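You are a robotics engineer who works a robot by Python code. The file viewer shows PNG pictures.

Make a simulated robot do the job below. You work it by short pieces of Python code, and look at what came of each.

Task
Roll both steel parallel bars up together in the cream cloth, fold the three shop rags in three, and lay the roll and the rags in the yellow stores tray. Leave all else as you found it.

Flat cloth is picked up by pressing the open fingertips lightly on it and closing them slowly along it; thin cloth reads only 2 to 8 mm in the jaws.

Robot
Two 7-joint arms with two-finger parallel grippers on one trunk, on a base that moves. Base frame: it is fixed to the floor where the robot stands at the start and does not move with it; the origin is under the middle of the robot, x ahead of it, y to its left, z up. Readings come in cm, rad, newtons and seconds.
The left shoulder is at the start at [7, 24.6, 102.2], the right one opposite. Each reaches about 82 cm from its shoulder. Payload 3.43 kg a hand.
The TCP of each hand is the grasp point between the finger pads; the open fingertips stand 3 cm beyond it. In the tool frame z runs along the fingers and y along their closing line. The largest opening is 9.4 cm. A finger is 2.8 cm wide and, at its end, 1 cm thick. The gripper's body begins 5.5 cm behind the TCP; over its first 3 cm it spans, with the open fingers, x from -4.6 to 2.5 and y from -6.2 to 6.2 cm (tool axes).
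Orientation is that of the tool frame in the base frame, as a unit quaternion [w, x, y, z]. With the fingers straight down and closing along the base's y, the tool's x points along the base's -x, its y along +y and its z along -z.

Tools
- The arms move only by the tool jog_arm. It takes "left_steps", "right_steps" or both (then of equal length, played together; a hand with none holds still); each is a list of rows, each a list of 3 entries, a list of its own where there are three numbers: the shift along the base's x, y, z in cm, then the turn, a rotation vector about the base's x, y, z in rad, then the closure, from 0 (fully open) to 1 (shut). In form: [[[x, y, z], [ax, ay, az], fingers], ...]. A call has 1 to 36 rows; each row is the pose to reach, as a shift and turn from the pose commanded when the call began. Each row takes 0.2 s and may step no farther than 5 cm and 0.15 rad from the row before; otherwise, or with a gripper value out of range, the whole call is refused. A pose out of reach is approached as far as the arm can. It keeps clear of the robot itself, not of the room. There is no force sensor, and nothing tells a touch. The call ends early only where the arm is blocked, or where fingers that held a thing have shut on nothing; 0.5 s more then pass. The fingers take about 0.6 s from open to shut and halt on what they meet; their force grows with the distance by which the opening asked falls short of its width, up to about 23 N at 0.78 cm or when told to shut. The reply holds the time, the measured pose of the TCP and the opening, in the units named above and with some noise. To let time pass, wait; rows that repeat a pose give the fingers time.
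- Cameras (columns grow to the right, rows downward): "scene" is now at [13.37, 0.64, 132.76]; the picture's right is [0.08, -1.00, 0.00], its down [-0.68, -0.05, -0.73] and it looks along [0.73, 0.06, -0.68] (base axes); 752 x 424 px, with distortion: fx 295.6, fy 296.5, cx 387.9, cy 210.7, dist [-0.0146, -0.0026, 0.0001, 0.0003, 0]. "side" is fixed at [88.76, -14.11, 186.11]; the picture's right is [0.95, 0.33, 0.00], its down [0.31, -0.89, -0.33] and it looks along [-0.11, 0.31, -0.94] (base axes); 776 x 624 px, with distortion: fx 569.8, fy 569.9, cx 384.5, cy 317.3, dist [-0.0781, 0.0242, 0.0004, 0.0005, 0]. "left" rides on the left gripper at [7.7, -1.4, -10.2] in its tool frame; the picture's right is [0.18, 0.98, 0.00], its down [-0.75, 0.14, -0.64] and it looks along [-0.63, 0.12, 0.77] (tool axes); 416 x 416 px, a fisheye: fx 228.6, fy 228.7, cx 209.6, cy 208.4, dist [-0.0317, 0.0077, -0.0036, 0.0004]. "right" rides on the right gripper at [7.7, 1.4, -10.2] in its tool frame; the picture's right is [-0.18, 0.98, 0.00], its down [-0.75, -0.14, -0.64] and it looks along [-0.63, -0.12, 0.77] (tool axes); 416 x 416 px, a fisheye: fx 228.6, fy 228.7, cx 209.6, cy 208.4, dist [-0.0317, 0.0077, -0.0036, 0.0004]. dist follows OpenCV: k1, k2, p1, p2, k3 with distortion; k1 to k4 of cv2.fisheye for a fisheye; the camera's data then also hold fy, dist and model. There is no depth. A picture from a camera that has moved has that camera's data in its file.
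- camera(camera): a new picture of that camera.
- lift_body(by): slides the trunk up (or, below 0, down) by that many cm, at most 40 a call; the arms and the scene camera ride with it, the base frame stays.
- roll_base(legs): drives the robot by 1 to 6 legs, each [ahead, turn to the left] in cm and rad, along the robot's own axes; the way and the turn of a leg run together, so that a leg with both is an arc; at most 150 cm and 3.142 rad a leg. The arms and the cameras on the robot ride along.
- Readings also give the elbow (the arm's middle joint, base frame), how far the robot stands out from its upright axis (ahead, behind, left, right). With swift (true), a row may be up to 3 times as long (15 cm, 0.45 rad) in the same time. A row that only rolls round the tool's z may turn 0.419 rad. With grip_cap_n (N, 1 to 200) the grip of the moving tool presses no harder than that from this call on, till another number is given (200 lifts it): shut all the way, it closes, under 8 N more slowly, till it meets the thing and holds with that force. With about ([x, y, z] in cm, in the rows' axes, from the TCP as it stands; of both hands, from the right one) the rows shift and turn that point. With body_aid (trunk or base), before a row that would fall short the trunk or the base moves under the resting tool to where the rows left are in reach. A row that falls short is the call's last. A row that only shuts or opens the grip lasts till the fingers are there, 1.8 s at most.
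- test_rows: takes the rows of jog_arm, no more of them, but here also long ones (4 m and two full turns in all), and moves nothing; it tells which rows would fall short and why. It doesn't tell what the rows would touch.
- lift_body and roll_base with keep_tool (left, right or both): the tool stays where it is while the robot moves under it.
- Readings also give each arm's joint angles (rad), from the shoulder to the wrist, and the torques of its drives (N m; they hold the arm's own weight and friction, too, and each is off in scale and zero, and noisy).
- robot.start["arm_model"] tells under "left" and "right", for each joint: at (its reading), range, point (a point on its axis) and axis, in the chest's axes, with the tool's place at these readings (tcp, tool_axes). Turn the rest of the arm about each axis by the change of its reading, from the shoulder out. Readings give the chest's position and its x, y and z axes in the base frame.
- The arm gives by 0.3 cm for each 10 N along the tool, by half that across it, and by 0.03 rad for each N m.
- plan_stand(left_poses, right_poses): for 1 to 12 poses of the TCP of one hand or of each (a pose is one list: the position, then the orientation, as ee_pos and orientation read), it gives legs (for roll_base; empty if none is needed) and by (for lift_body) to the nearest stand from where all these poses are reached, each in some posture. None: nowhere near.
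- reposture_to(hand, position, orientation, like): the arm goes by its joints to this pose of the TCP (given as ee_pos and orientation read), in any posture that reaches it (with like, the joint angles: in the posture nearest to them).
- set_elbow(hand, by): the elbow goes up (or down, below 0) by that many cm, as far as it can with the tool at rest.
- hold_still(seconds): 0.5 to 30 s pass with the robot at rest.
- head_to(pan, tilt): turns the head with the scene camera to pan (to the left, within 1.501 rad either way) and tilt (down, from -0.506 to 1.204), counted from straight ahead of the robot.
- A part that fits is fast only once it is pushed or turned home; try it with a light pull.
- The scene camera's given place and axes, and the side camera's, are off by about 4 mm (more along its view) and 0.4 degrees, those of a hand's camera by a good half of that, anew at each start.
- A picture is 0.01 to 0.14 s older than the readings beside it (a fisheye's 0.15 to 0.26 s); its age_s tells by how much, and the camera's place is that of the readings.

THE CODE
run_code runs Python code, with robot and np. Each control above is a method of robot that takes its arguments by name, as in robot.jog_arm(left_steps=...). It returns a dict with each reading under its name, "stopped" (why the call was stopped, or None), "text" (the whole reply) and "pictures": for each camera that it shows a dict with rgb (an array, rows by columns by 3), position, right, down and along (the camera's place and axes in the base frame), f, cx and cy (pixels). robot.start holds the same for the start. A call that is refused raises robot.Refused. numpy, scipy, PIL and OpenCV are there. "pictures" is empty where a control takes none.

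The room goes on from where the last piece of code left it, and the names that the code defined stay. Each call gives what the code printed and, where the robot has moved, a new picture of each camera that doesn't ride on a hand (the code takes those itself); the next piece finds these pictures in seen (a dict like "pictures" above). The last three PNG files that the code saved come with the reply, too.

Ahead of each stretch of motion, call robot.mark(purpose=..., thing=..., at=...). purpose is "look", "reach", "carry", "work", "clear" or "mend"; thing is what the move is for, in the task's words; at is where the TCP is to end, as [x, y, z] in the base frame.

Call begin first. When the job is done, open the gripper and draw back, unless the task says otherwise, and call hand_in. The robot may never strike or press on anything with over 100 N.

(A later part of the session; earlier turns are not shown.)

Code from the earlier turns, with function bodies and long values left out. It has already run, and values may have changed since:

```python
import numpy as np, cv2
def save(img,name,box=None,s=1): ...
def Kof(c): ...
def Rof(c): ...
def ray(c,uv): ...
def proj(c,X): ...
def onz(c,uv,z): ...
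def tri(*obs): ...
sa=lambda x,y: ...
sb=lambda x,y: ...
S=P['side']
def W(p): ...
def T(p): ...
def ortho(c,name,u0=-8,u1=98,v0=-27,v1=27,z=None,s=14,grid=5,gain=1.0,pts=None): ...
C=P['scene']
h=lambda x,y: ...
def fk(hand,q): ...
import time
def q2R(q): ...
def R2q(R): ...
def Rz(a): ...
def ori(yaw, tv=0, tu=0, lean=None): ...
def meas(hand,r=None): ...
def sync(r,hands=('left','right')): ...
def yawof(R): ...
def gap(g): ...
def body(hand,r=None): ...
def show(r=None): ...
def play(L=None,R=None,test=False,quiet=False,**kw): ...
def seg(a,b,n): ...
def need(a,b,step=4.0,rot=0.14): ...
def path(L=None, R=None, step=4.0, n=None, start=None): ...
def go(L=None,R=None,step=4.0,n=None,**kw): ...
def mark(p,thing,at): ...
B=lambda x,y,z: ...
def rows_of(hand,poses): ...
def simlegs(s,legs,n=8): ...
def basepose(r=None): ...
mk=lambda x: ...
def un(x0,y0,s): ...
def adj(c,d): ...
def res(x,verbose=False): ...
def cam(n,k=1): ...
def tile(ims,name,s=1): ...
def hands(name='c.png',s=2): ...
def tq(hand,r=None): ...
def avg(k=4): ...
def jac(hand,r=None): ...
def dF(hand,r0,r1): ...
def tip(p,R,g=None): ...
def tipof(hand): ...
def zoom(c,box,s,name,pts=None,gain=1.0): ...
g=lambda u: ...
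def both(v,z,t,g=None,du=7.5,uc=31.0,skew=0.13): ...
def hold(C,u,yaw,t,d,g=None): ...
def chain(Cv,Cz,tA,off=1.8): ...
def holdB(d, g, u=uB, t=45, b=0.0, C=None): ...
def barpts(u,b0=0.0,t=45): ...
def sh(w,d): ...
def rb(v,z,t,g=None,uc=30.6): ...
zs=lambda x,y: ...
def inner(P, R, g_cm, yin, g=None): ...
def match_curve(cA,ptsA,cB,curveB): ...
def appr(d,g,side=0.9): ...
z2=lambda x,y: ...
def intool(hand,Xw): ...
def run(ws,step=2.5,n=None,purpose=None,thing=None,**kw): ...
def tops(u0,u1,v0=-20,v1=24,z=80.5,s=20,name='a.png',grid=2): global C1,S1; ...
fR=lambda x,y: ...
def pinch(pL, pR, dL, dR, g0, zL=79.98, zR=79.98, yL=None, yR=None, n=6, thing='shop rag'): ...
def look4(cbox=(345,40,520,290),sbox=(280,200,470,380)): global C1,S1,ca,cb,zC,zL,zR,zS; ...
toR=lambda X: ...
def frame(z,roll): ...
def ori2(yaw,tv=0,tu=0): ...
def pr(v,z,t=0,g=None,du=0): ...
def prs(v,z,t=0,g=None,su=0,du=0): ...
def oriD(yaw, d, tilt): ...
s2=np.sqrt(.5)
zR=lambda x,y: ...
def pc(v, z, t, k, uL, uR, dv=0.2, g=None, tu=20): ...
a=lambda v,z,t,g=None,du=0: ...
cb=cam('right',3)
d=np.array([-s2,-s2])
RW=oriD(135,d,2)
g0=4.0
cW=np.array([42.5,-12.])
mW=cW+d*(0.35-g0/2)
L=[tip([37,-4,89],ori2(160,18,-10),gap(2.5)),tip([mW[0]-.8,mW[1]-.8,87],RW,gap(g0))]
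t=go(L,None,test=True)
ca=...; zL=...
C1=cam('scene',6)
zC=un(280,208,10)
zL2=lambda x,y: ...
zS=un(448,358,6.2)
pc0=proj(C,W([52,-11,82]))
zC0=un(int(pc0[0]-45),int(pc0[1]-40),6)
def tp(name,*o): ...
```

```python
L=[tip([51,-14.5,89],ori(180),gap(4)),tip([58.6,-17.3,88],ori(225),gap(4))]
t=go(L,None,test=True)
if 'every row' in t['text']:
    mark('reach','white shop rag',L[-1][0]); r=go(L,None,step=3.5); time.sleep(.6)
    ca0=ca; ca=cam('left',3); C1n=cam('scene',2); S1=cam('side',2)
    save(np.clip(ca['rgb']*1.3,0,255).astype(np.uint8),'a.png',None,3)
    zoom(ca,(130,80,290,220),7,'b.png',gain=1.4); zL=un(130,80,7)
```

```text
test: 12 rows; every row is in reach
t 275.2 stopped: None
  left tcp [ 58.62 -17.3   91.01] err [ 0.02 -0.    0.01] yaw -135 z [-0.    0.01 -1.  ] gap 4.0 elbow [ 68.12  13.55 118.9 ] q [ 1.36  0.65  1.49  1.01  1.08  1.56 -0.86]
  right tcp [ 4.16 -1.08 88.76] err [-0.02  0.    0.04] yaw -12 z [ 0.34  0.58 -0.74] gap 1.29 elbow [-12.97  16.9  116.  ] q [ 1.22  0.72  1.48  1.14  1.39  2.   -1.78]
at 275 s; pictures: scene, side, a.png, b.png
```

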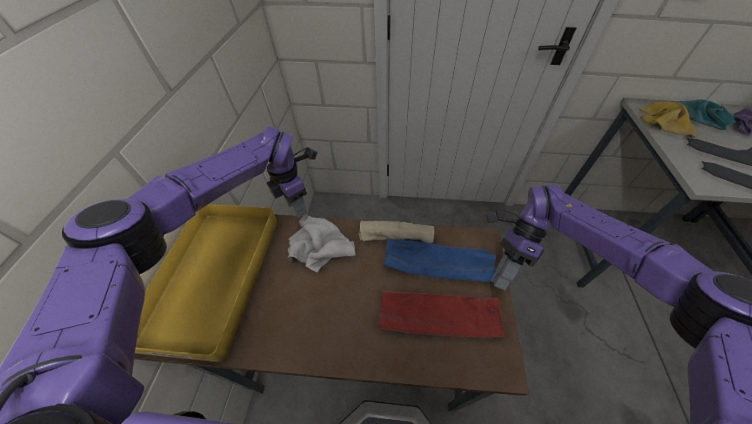

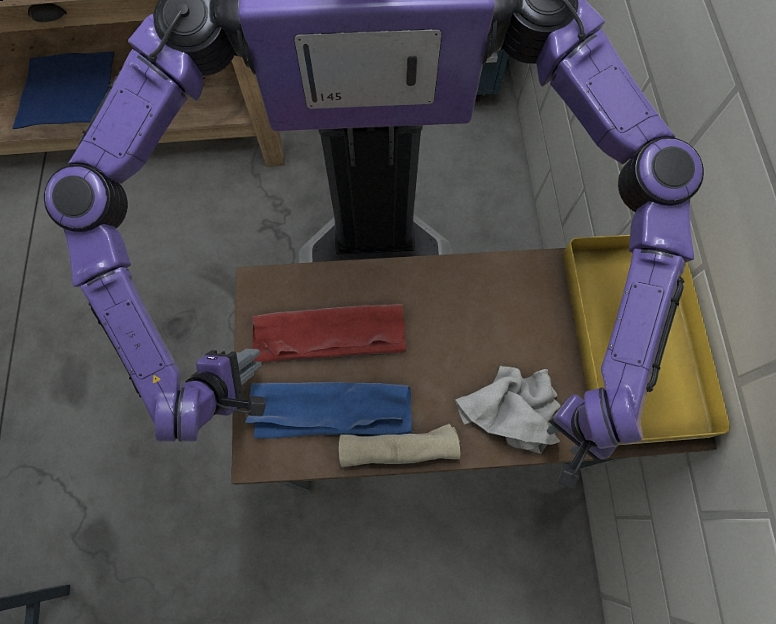

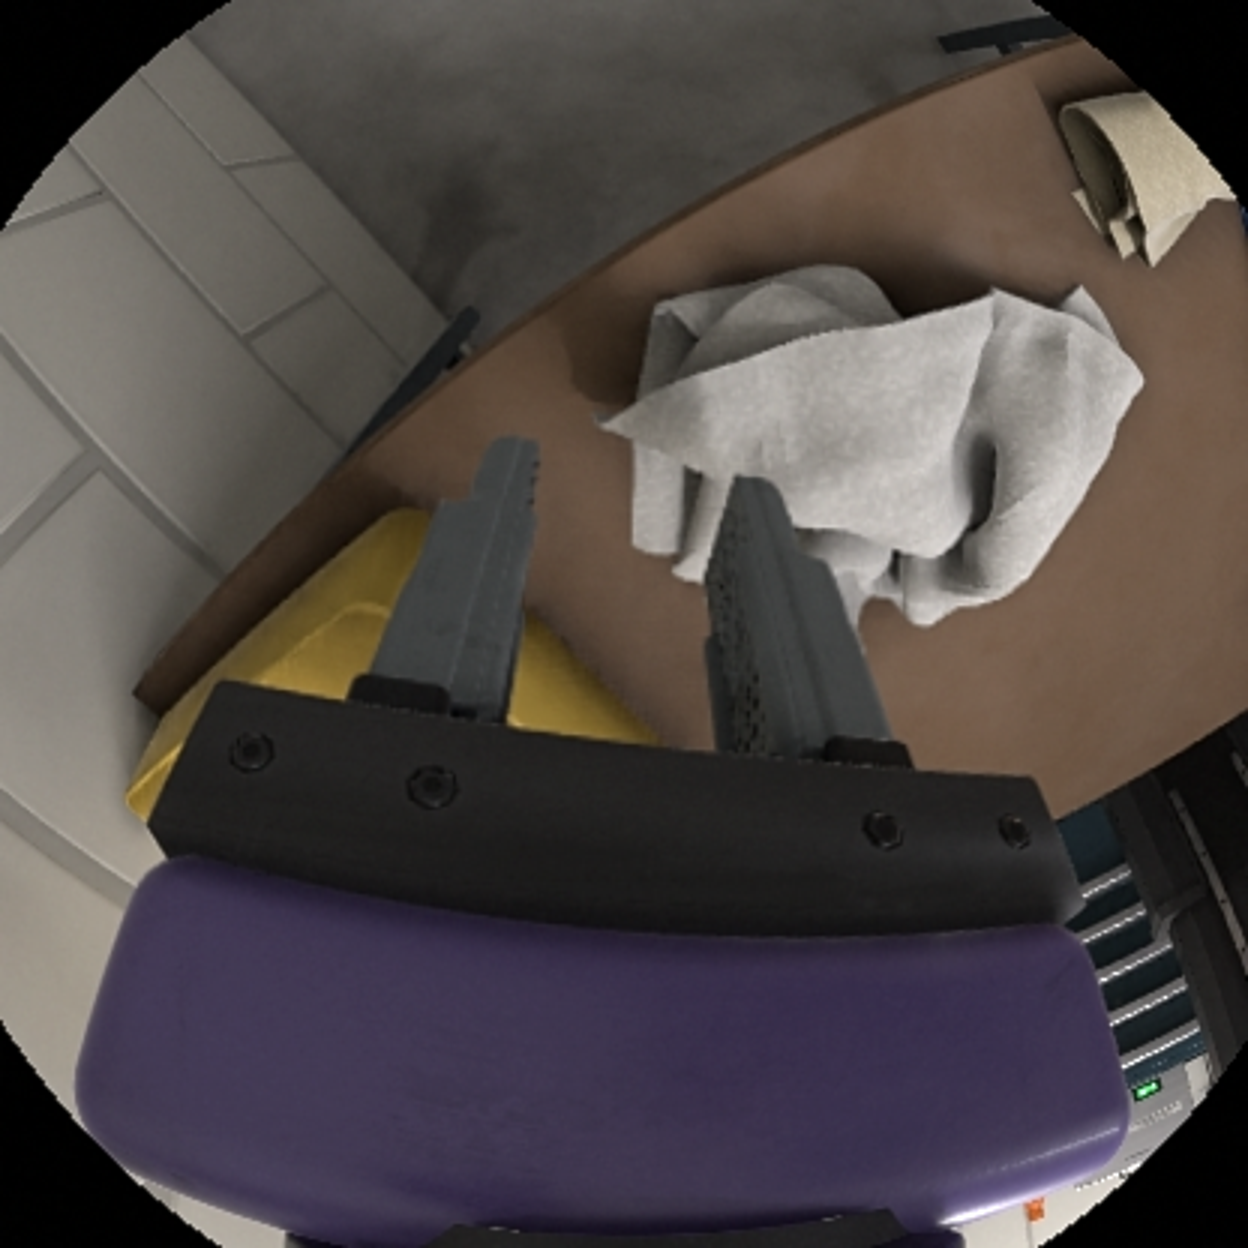

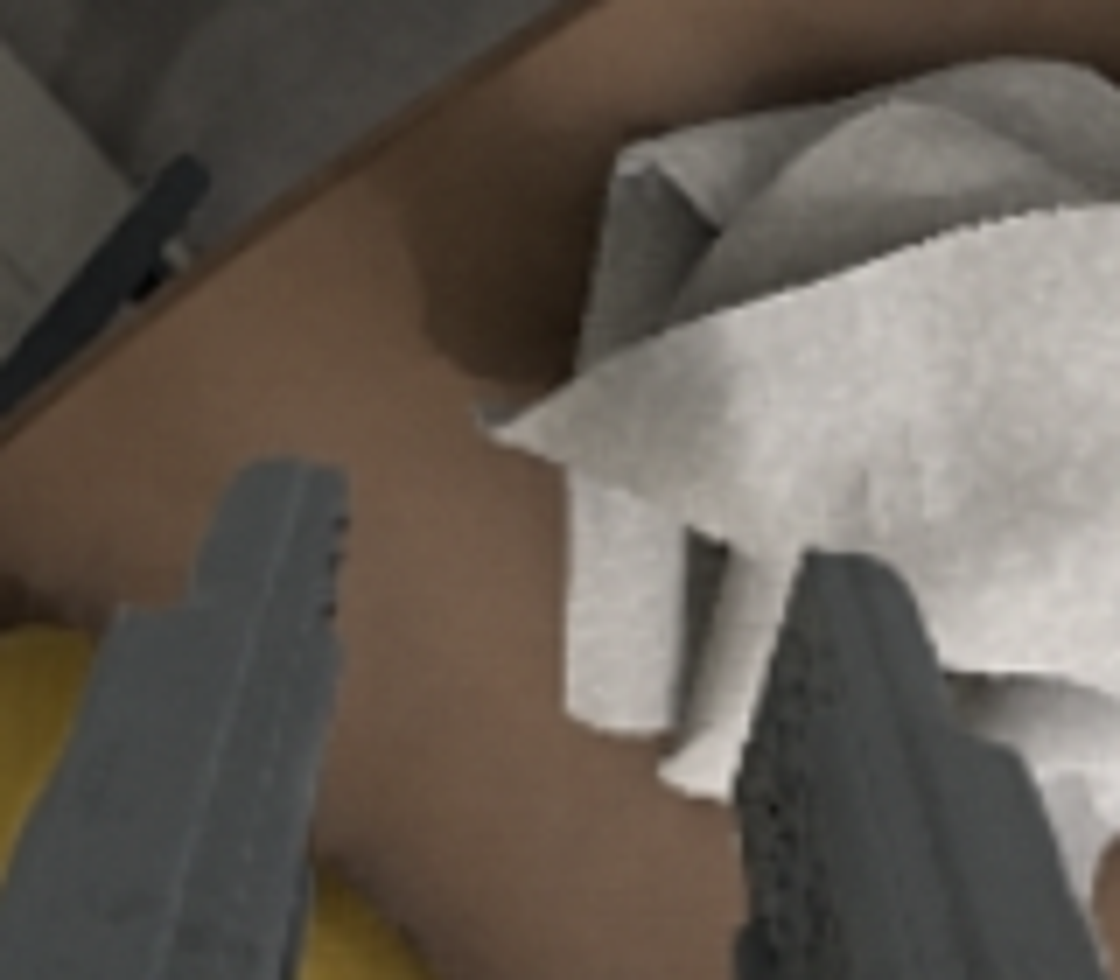

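```python
zA=lambda x,y:((x+.5)/3-.5,(y+.5)/3-.5); zL0=un(140,90,7)
P=[]
P.append(tp('c1',(S,zS(80,378)),(ca,zA(1080,286)),(ca0,zL0(377,365))))
P.append(tp('fold',(S,zS(48,237)),(ca,zA(1144,380)),(ca0,zL0(625,100))))
match_curve(ca,[zA(1085,322),zA(1040,305),zA(995,290),zA(900,320),zA(800,340),zA(700,373),zA(640,400)],S,[zS(*p) for p in [(48,237),(90,290),(130,355),(190,405),(260,458),(400,492),(520,520),(600,535),(645,537),(692,515)]])
tp('tip',(S,zS(692,515)),(ca,zL(495,437)))
tp('low pt',(S,zS(572,592)),(ca,zL(622,152)))
tp('low pt2',(S,zS(724,345)),(ca,zL(568,712)))
match_curve(ca,[zL(560,462),zL(640,495),zL(740,555)],S,[zS(*p) for p in [(692,515),(660,468),(625,420),(575,355),(520,300),(455,235)]])
p=proj(C1n,W([59.5,-18,82.5])); print(p)
C1n=cam('scene',6); S1=cam('side',4); ca=cam('left',4)
tile([zoom(C1n,(290,205,325,240),16,None,gain=1.8),zoom(S1,(535,425,570,460),16,None,gain=1.6),zoom(ca,(185,120,225,160),14,None,gain=2.2)],'a.png')
```

```text
c1 [ 42.66 -12.81  80.74] [0.42, 0.23, 0.25]
fold [41.52 -8.43 81.4 ] [0.37, 0.36, 0.14]
[ 44.76 -13.54  83.9 ] [0.0, 0.0]
[ 45.9  -14.44  83.37] [0.0, 0.0]
[ 47.   -15.28  82.86] [0.0, 0.0]
[45.93 -7.19 62.98] [0.0, 0.0]
[ 53.38 -18.01  86.3 ] [0.0, 0.0]
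[ 55.72 -18.73  86.92] [0.0, 0.0]
[ 57.29 -18.73  86.34] [0.01, 0.01]
tip [ 58.86 -18.17  84.96] [0.05, 0.05]
low pt [ 55.98 -19.71  82.38] [0.17, 0.17]
low pt2 [ 61.48 -12.95  81.89] [0.13, 0.13]
[ 58.9  -16.76  82.99] [0.0, 0.0]
[ 58.42 -15.62  82.56] [0.0, 0.0]
[ 57.43 -15.15  84.53] [0.0, 0.0]
[300.16 218.88]
at 275 s; pictures: a.png
```

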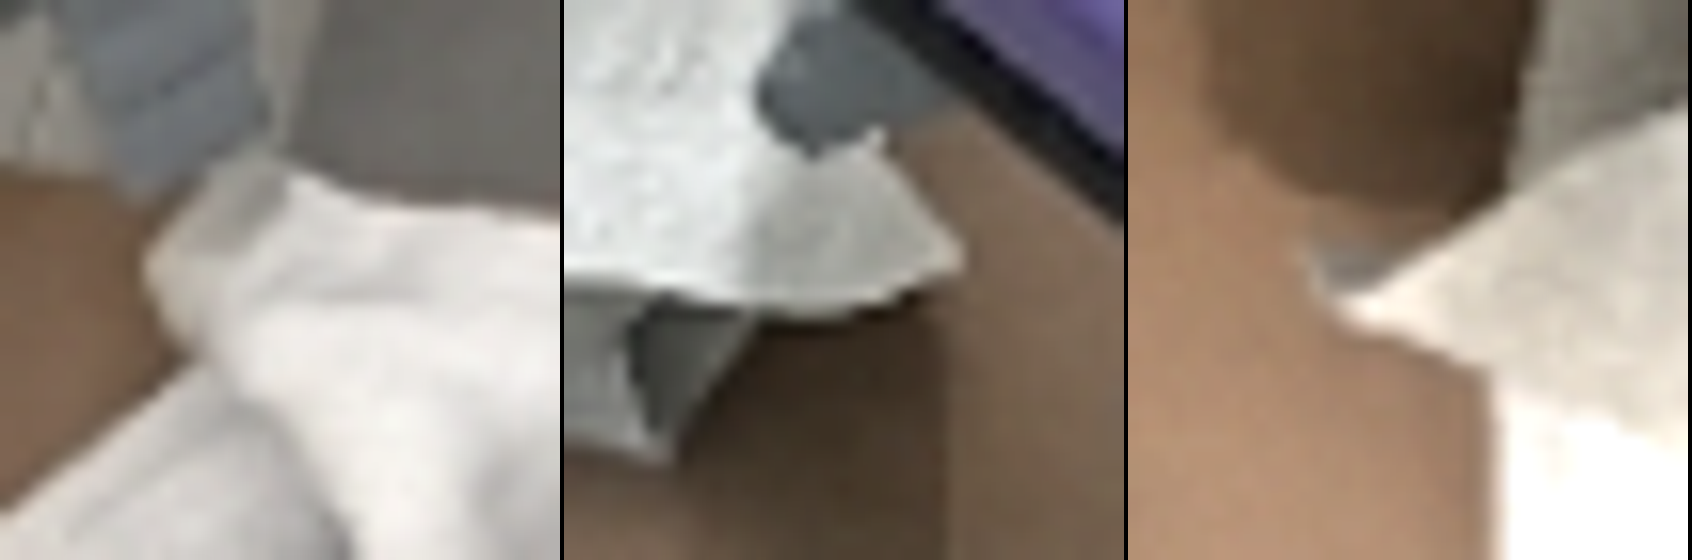

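```python
sil=[zC(*p) for p in [(195,135),(215,100),(245,72),(280,75),(320,95),(400,100),(460,112),(545,160)]]
print('hem'); match_curve(S,[zS(*p) for p in [(330,478),(400,492),(460,505),(520,520),(600,535),(645,537),(670,527),(692,515)]],C1,sil)
print('hem by hand cam'); match_curve(ca,[zA(900,320),zA(800,340),zA(700,373),zA(640,400),zL(495,437),zL(478,405)],C1,sil)
z2=un(290,205,16)
for q in [(148,260),(165,320),(230,160)]:
    tp('tip%s'%(q,),(S,zS(692,515)),(ca,zL(495,437)),(C1n,z2(*q)))
    tp('  low%s'%(q,),(ca,zL(478,405)),(C1n,z2(*q)))
print('ridge'); match_curve(S,[zS(*p) for p in [(660,468),(625,420),(575,355),(520,300)]],C1,[zC(*p) for p in [(195,135),(215,185),(265,225),(300,280),(320,320),(335,400)]])
```

```text
hem
[ 48.92 -16.26  83.87] [0.0, 0.0]
[ 50.74 -16.87  84.53] [0.01, 0.01]
[ 52.43 -17.35  84.49] [0.01, 0.01]
[ 54.22 -17.85  83.96] [0.0, 0.0]
[ 56.55 -18.41  83.66] [0.0, 0.0]
[ 57.8  -18.57  83.84] [0.0, 0.0]
[ 58.72 -18.29  83.34] [0.0, 0.0]
[ 59.97 -17.82  81.56] [0.0, 0.0]
hem by hand cam
[ 50.7  -16.66  84.89] [0.01, 0.01]
[ 53.3  -17.36  84.63] [0.01, 0.01]
[ 55.99 -17.81  84.28] [0.0, 0.0]
[ 57.67 -18.1   84.49] [0.0, 0.0]
[ 59.48 -17.37  82.59] [0.0, 0.0]
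[ 59.4  -17.85  82.57] [0.0, 0.0]
tip(148, 260) [ 59.71 -17.54  82.28] [0.36, 0.3, 0.16]
  low(148, 260) [ 59.75 -17.62  81.98] [0.19, 0.19]
tip(165, 320) [ 59.95 -17.25  80.91] [0.56, 0.43, 0.25]
  low(165, 320) [ 59.88 -17.25  80.62] [0.04, 0.04]
tip(230, 160) [ 58.6  -18.17  84.68] [0.38, 0.28, 0.66]
  low(230, 160) [ 58.52 -18.46  84.22] [0.41, 0.41]
ridge
[ 59.14 -16.42  81.84] [0.0, 0.0]
[ 58.09 -15.05  82.63] [0.0, 0.0]
[ 56.44 -13.28  84.2 ] [0.0, 0.0]
[ 54.97 -11.63  84.54] [0.0, 0.0]
at 275 s; pictures: none, as the robot has not moved
```

```python
d=np.array([.85,-.53]); d/=np.linalg.norm(d); g0=4.8
RW=oriD(238,d,9); y=RW[:,1]*np.sign(RW[:2,1]@d); print(y)
po=np.array([59.7,-17.8,81.6])+np.r_[d,0]*0.5      # outer finger's inner face, lower edge
p0=po-y*g0/2; p1=po-y*0.2
L=[tip(p0+[0,0,3],RW,gap(g0)),tip(p0,RW,gap(g0)),tip(p1,RW,1),None]
t=go(L,None,test=True); print(p0,p1)
```

```text
[ 0.84 -0.52 -0.16]
test: 5 rows; every row is in reach
[ 58.11 -16.81  81.98] [ 59.96 -17.96  81.63]
at 275 s; pictures: scene, side
```

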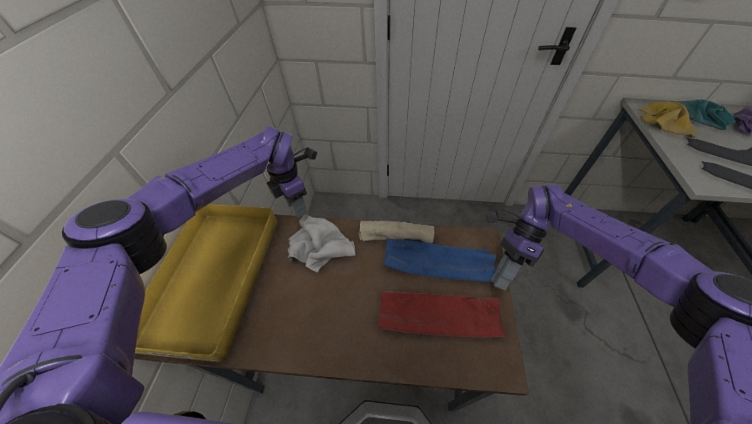

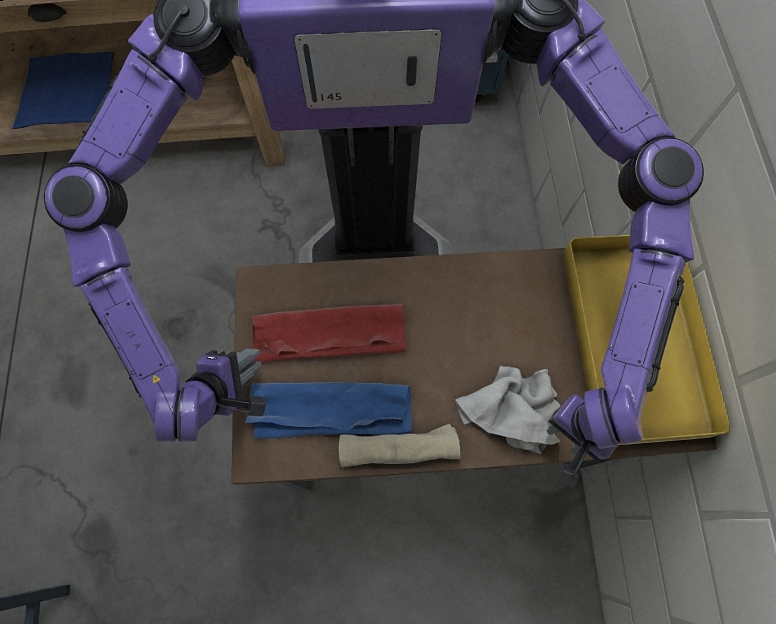

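```python
mark('reach','white shop rag',L[1][0]); r=go(L[:2],None,step=2.0); time.sleep(.6)
ca=cam('left',3); C1n=cam('scene',4); S1=cam('side',3)
tile([zoom(ca,(150,100,290,220),6,None,gain=1.6),zoom(C1n,(280,195,340,245),14,None,gain=1.8)],'a.png')
```

```text
t 276.6 stopped: None
  left tcp [ 58.52 -17.01  84.98] err [0.01 0.04 0.04] yaw -122 z [-0.13  0.09 -0.99] gap 4.77 elbow [ 64.41  12.72 115.2 ] q [ 1.23  0.5   1.56  0.68  1.22  1.53 -0.85]
  right tcp [ 4.17 -1.08 88.77] err [-0.    0.01  0.05] yaw -12 z [ 0.34  0.58 -0.74] gap 1.29 elbow [-12.97  16.9  116.  ] q [ 1.22  0.72  1.48  1.14  1.39  2.   -1.78]
at 277 s; pictures: scene, side, a.png
```

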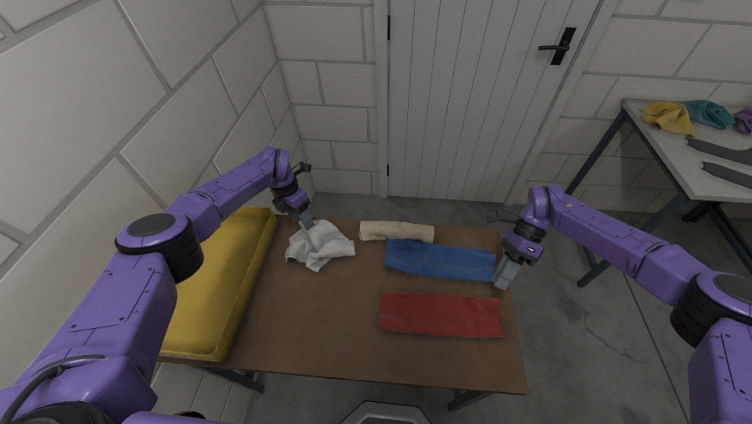

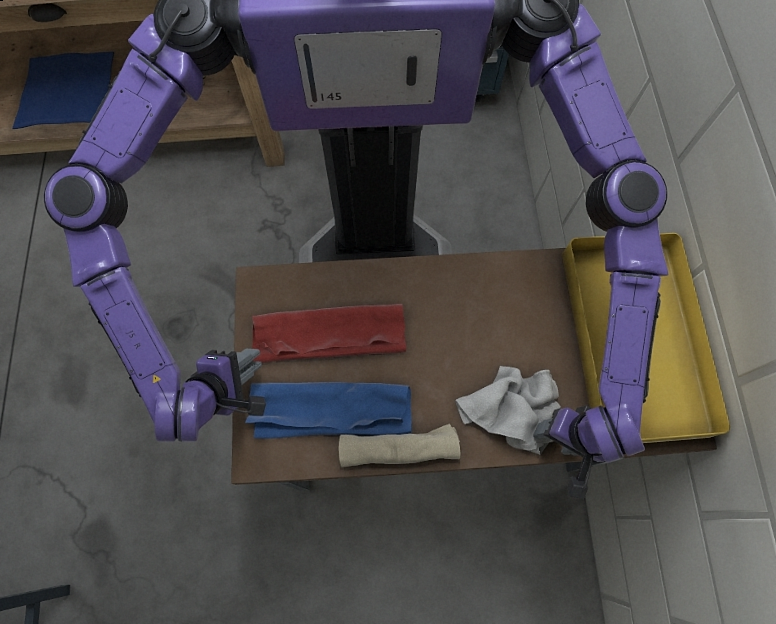

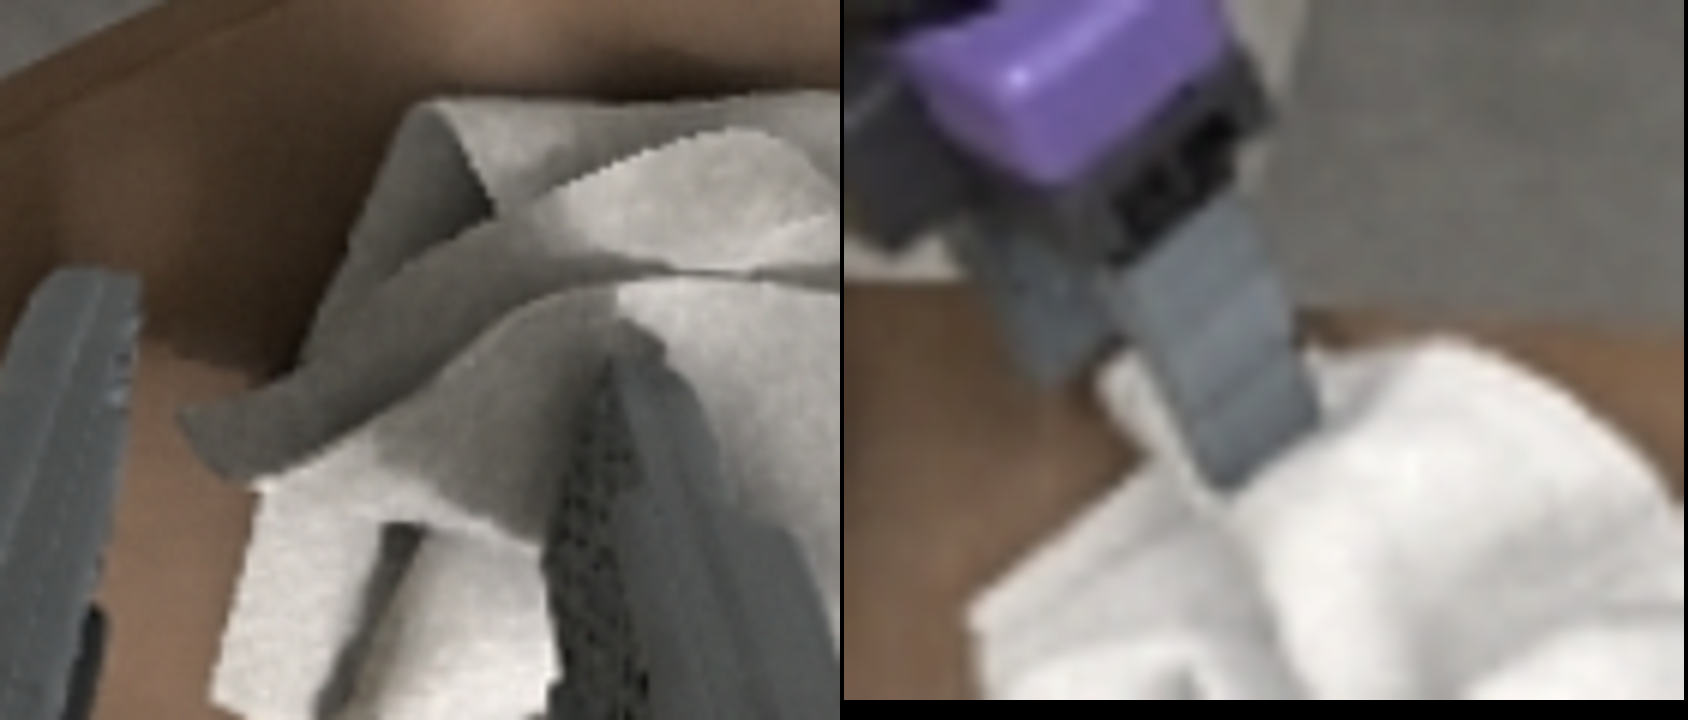

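```python
mark('work','white shop rag',L[2][0]); r=go(L[2:],None,n=[7,1],quiet=True); print(r['left_finger_gap'])
if r['left_finger_gap']>0.15:
    w=tip([58.3,-15.5,88],ori(232)); mark('carry','white shop rag',w[0]); r=go([w],None,step=2.5); time.sleep(.6)
ca=cam('left',2); C1n=cam('scene',3); S1=cam('side',2)
tile([zoom(ca,(120,60,320,230),4.2,None,gain=1.5),zoom(C1n,(275,185,365,275),8,None,gain=1.7)],'a.png')
```

```text
0.15
at 279 s; pictures: scene, side, a.png
```

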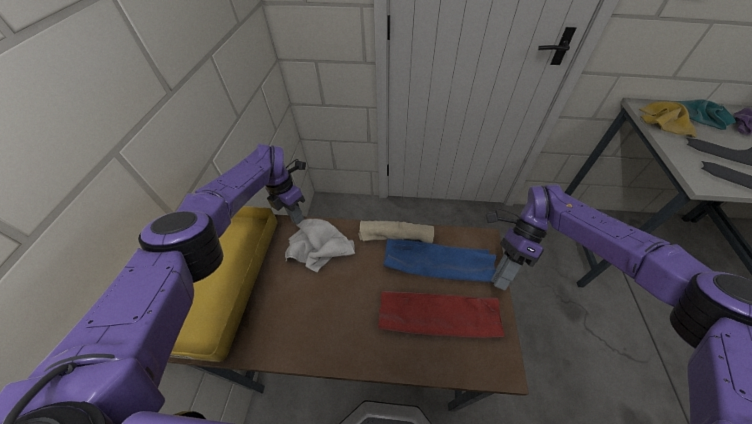

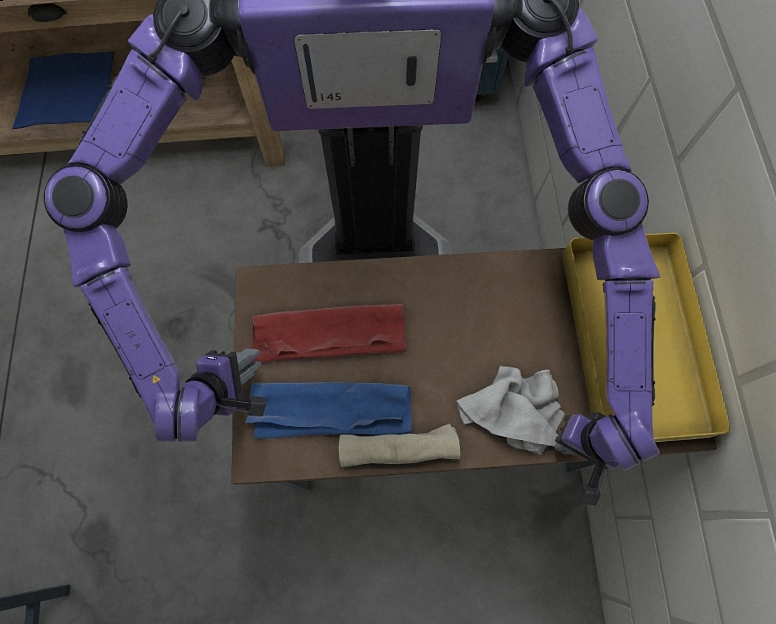

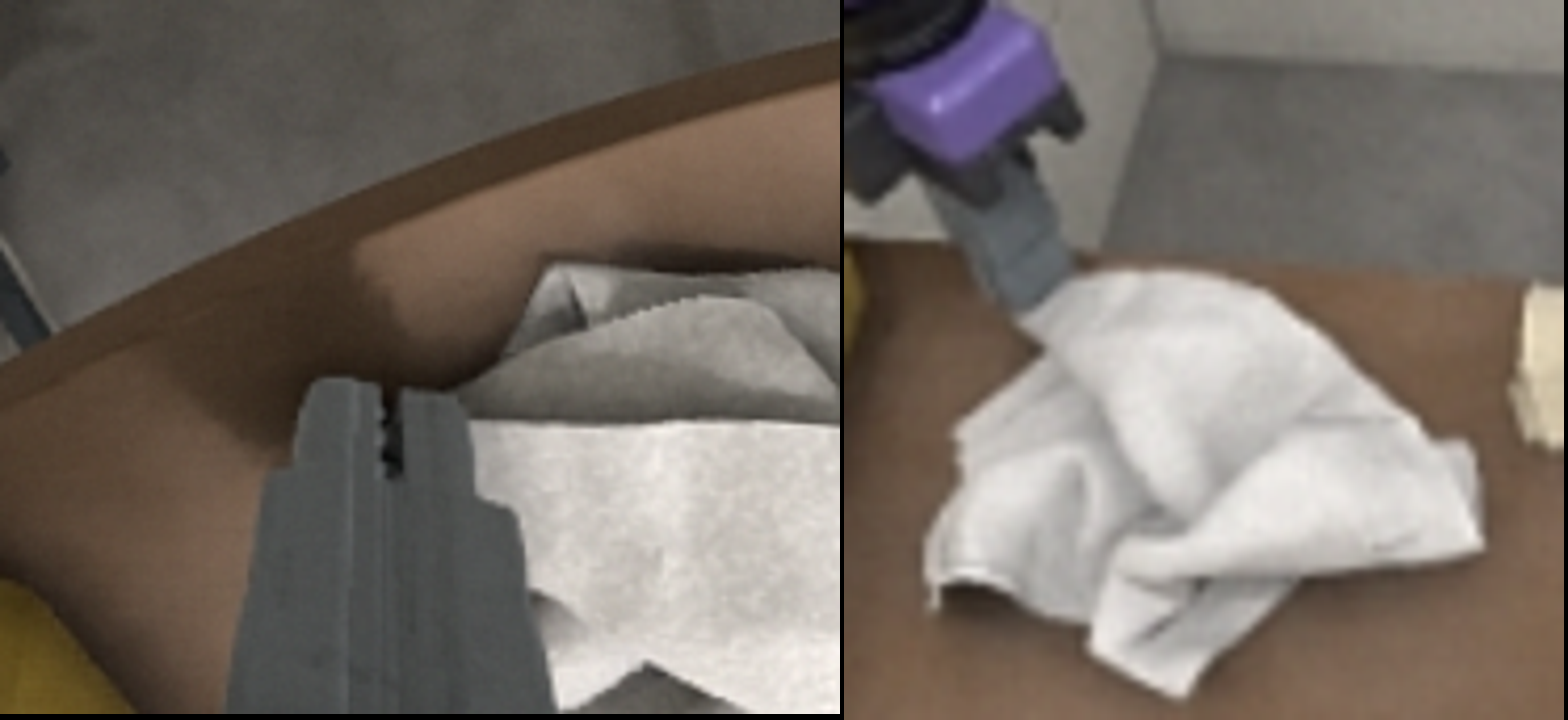

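```python
w=tip([58.8,-16.3,86.5],ori(234)); mark('carry','white shop rag',w[0]); r=go([w],None,step=2.0); time.sleep(.6)
ca=cam('left',2); C1n=cam('scene',3); S1=cam('side',2)
tile([zoom(ca,(120,60,320,230),4.2,None,gain=1.5),zoom(C1n,(275,185,365,275),8,None,gain=1.7)],'a.png')
```

```text
t 280.0 stopped: None
  left tcp [ 58.82 -16.19  89.54] err [0.02 0.11 0.04] yaw -126 z [ 0.  0. -1.] gap 0.15 elbow [ 69.06  14.24 118.4 ] q [ 1.34  0.68  1.48  1.07  1.08  1.52 -0.65]
  right tcp [ 4.18 -1.08 88.76] err [0.01 0.01 0.04] yaw -12 z [ 0.34  0.58 -0.74] gap 1.29 elbow [-12.97  16.9  116.  ] q [ 1.22  0.72  1.48  1.14  1.39  2.   -1.78]
at 280 s; pictures: scene, side, a.png
```

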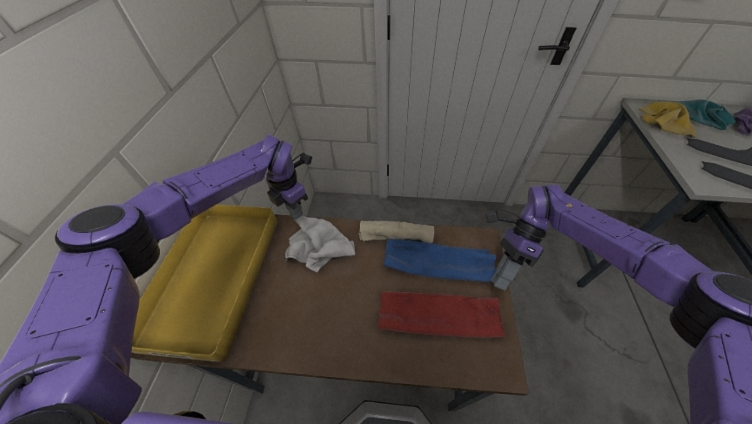

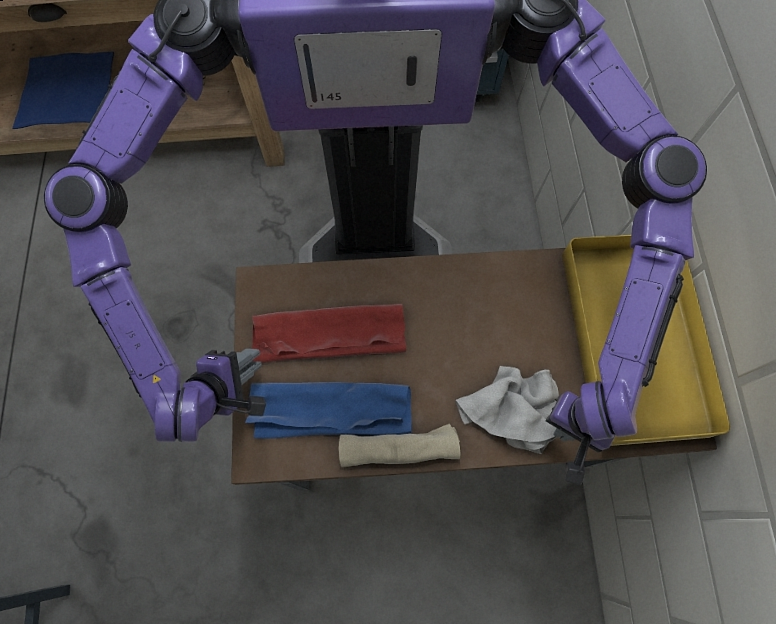

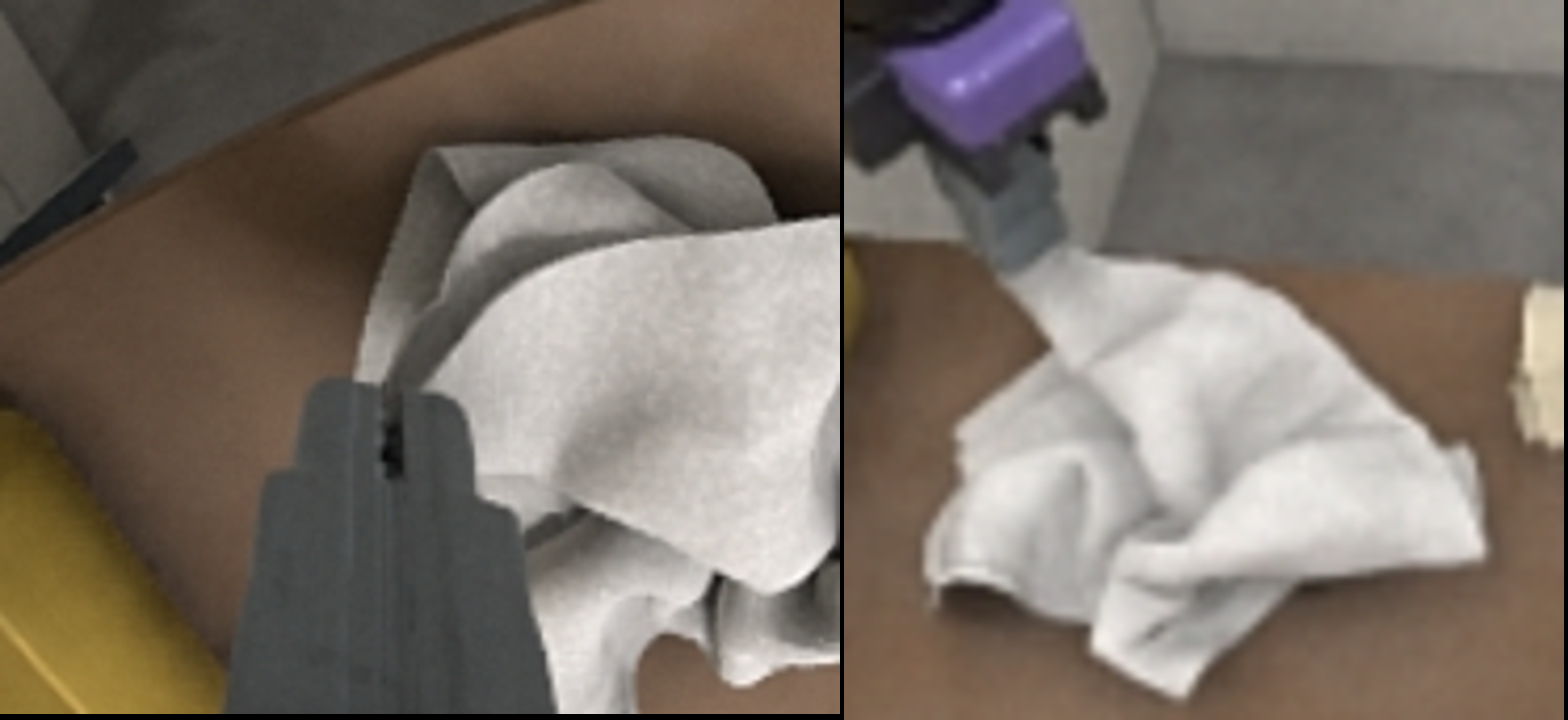

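```python
Rw=frame([0.85,-0.25,-0.45],0)
L=[tip([55,-12.5,98],ori(226)),tip([51,-7,111],ori(214)),tip([46,0,123],ori(202)),tip([42,5,129],ori(192,8,0))]
R=[tip([5,1,92],ori2(0,25,28),gap(2.5)),tip([11,3,98],frame([0.66,0.05,-0.75],0),gap(4)),tip([17,5,102],frame([0.8,-0.15,-0.58],0),gap(4)),tip([22,7,104],Rw,gap(4))]
t=go(L,R,step=4.5,test=True)
if 'every row' in t['text']:
    mark('carry','white shop rag',L[-1][0]); r=go(L,R,step=3.5)
    look4((270,60,445,310),(330,220,520,400))
```

```text
test: 13 rows; every row is in reach
t 284.0 stopped: None
  left tcp [ 41.98   4.61 132.  ] err [-0.02  0.03  0.03] yaw -168 z [ 0.01  0.14 -0.99] gap 0.15 elbow [ 68.77  18.48 139.3 ] q [ 2.24  0.67  1.52  1.67  1.28  2.52 -1.22]
  right tcp [ 19.4    7.77 105.4 ] err [-0.03  0.02  0.04] yaw -16 z [ 0.86 -0.24 -0.45] gap 3.96 elbow [-23.75  31.82 119.6 ] q [ 0.93  1.36  1.86  2.4   1.72  0.48 -0.82]
at 289 s; pictures: scene, side, a.png, b.png
```

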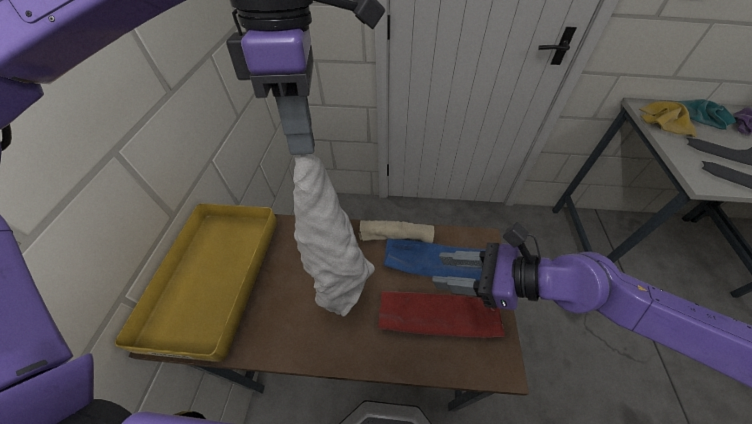

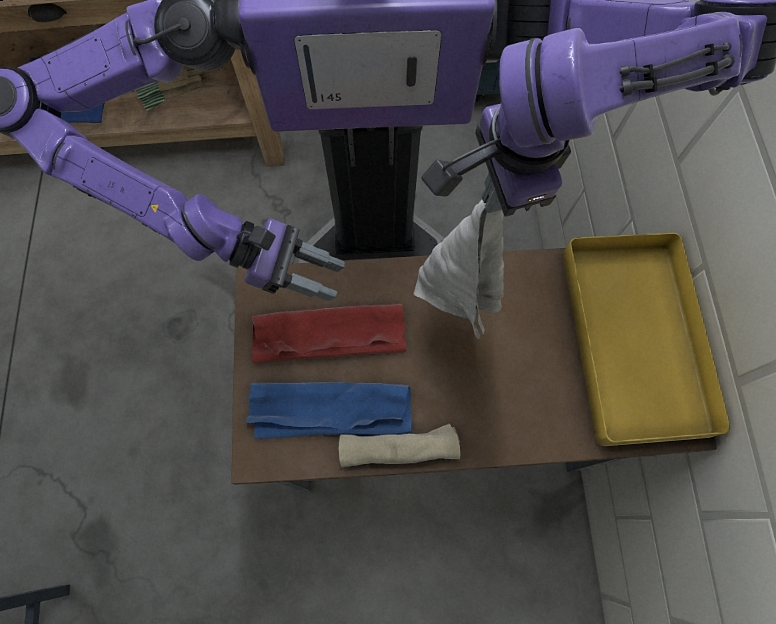

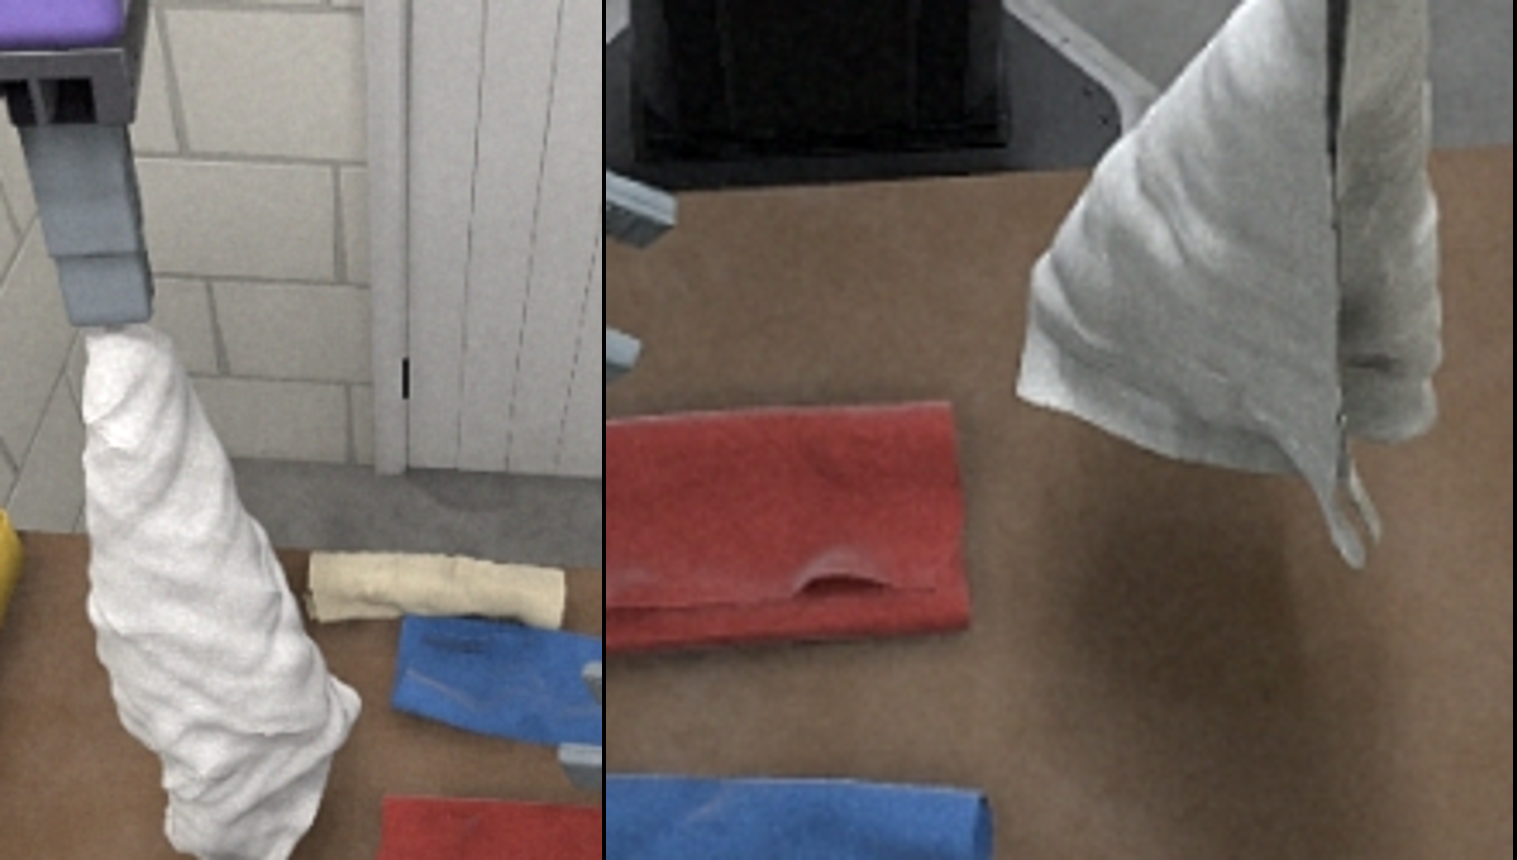

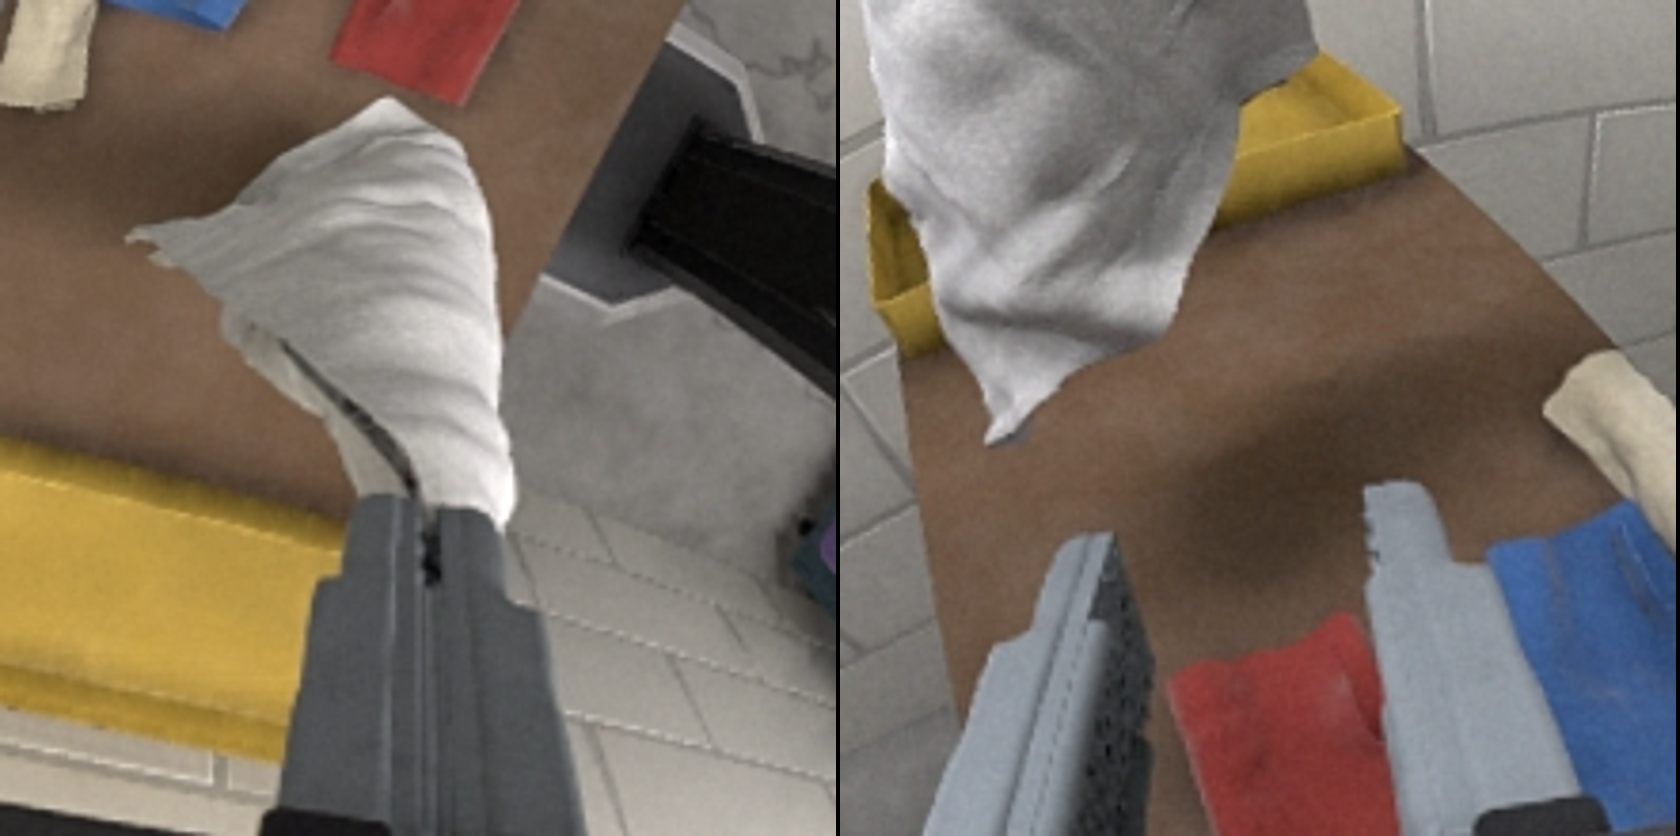

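```python
tp('A',(S1,zS(1357,568)),(ca,zL(127,238)))
tp('A',(S1,zS(1357,568)),(cb,zR(1318,52)))
tp('B',(S1,zS(1378,543)),(ca,zL(155,262)))
tp('lobe',(S1,zS(1018,395)),(ca,zL(388,97)),(cb,zR(1165,332)),(C1,zC(360,700)))
tp('bottom',(cb,zR(988,445)),(C1,(345,316)))
ca=cam('left',3); cb=cam('right',3); S1=cam('side',3); C1=cam('scene',3)
tile([zoom(S1,(440,180,520,345),5.4,None,gain=1.6),zoom(ca,(120,60,245,170),8,None,gain=1.5)],'a.png')
zS=un(440,180,5.4); zL=lambda x,y: un(120,60,8)(x-436,y)
zoom(cb,(80,0,280,150),6,'b.png',gain=1.5); zR=un(80,0,6)
```

```text
A [ 43.9   -3.92 104.93] [0.23, 0.23]
A [ 44.44  -3.48 102.78] [0.26, 0.26]
B [ 45.1   -2.56 103.03] [0.2, 0.2]
lobe [34.38  4.9  99.66] [0.33, 0.33, 1.24, 0.72]
bottom [39.23 13.46 93.89] [0.23, 0.23]
at 289 s; pictures: a.png, b.png
```

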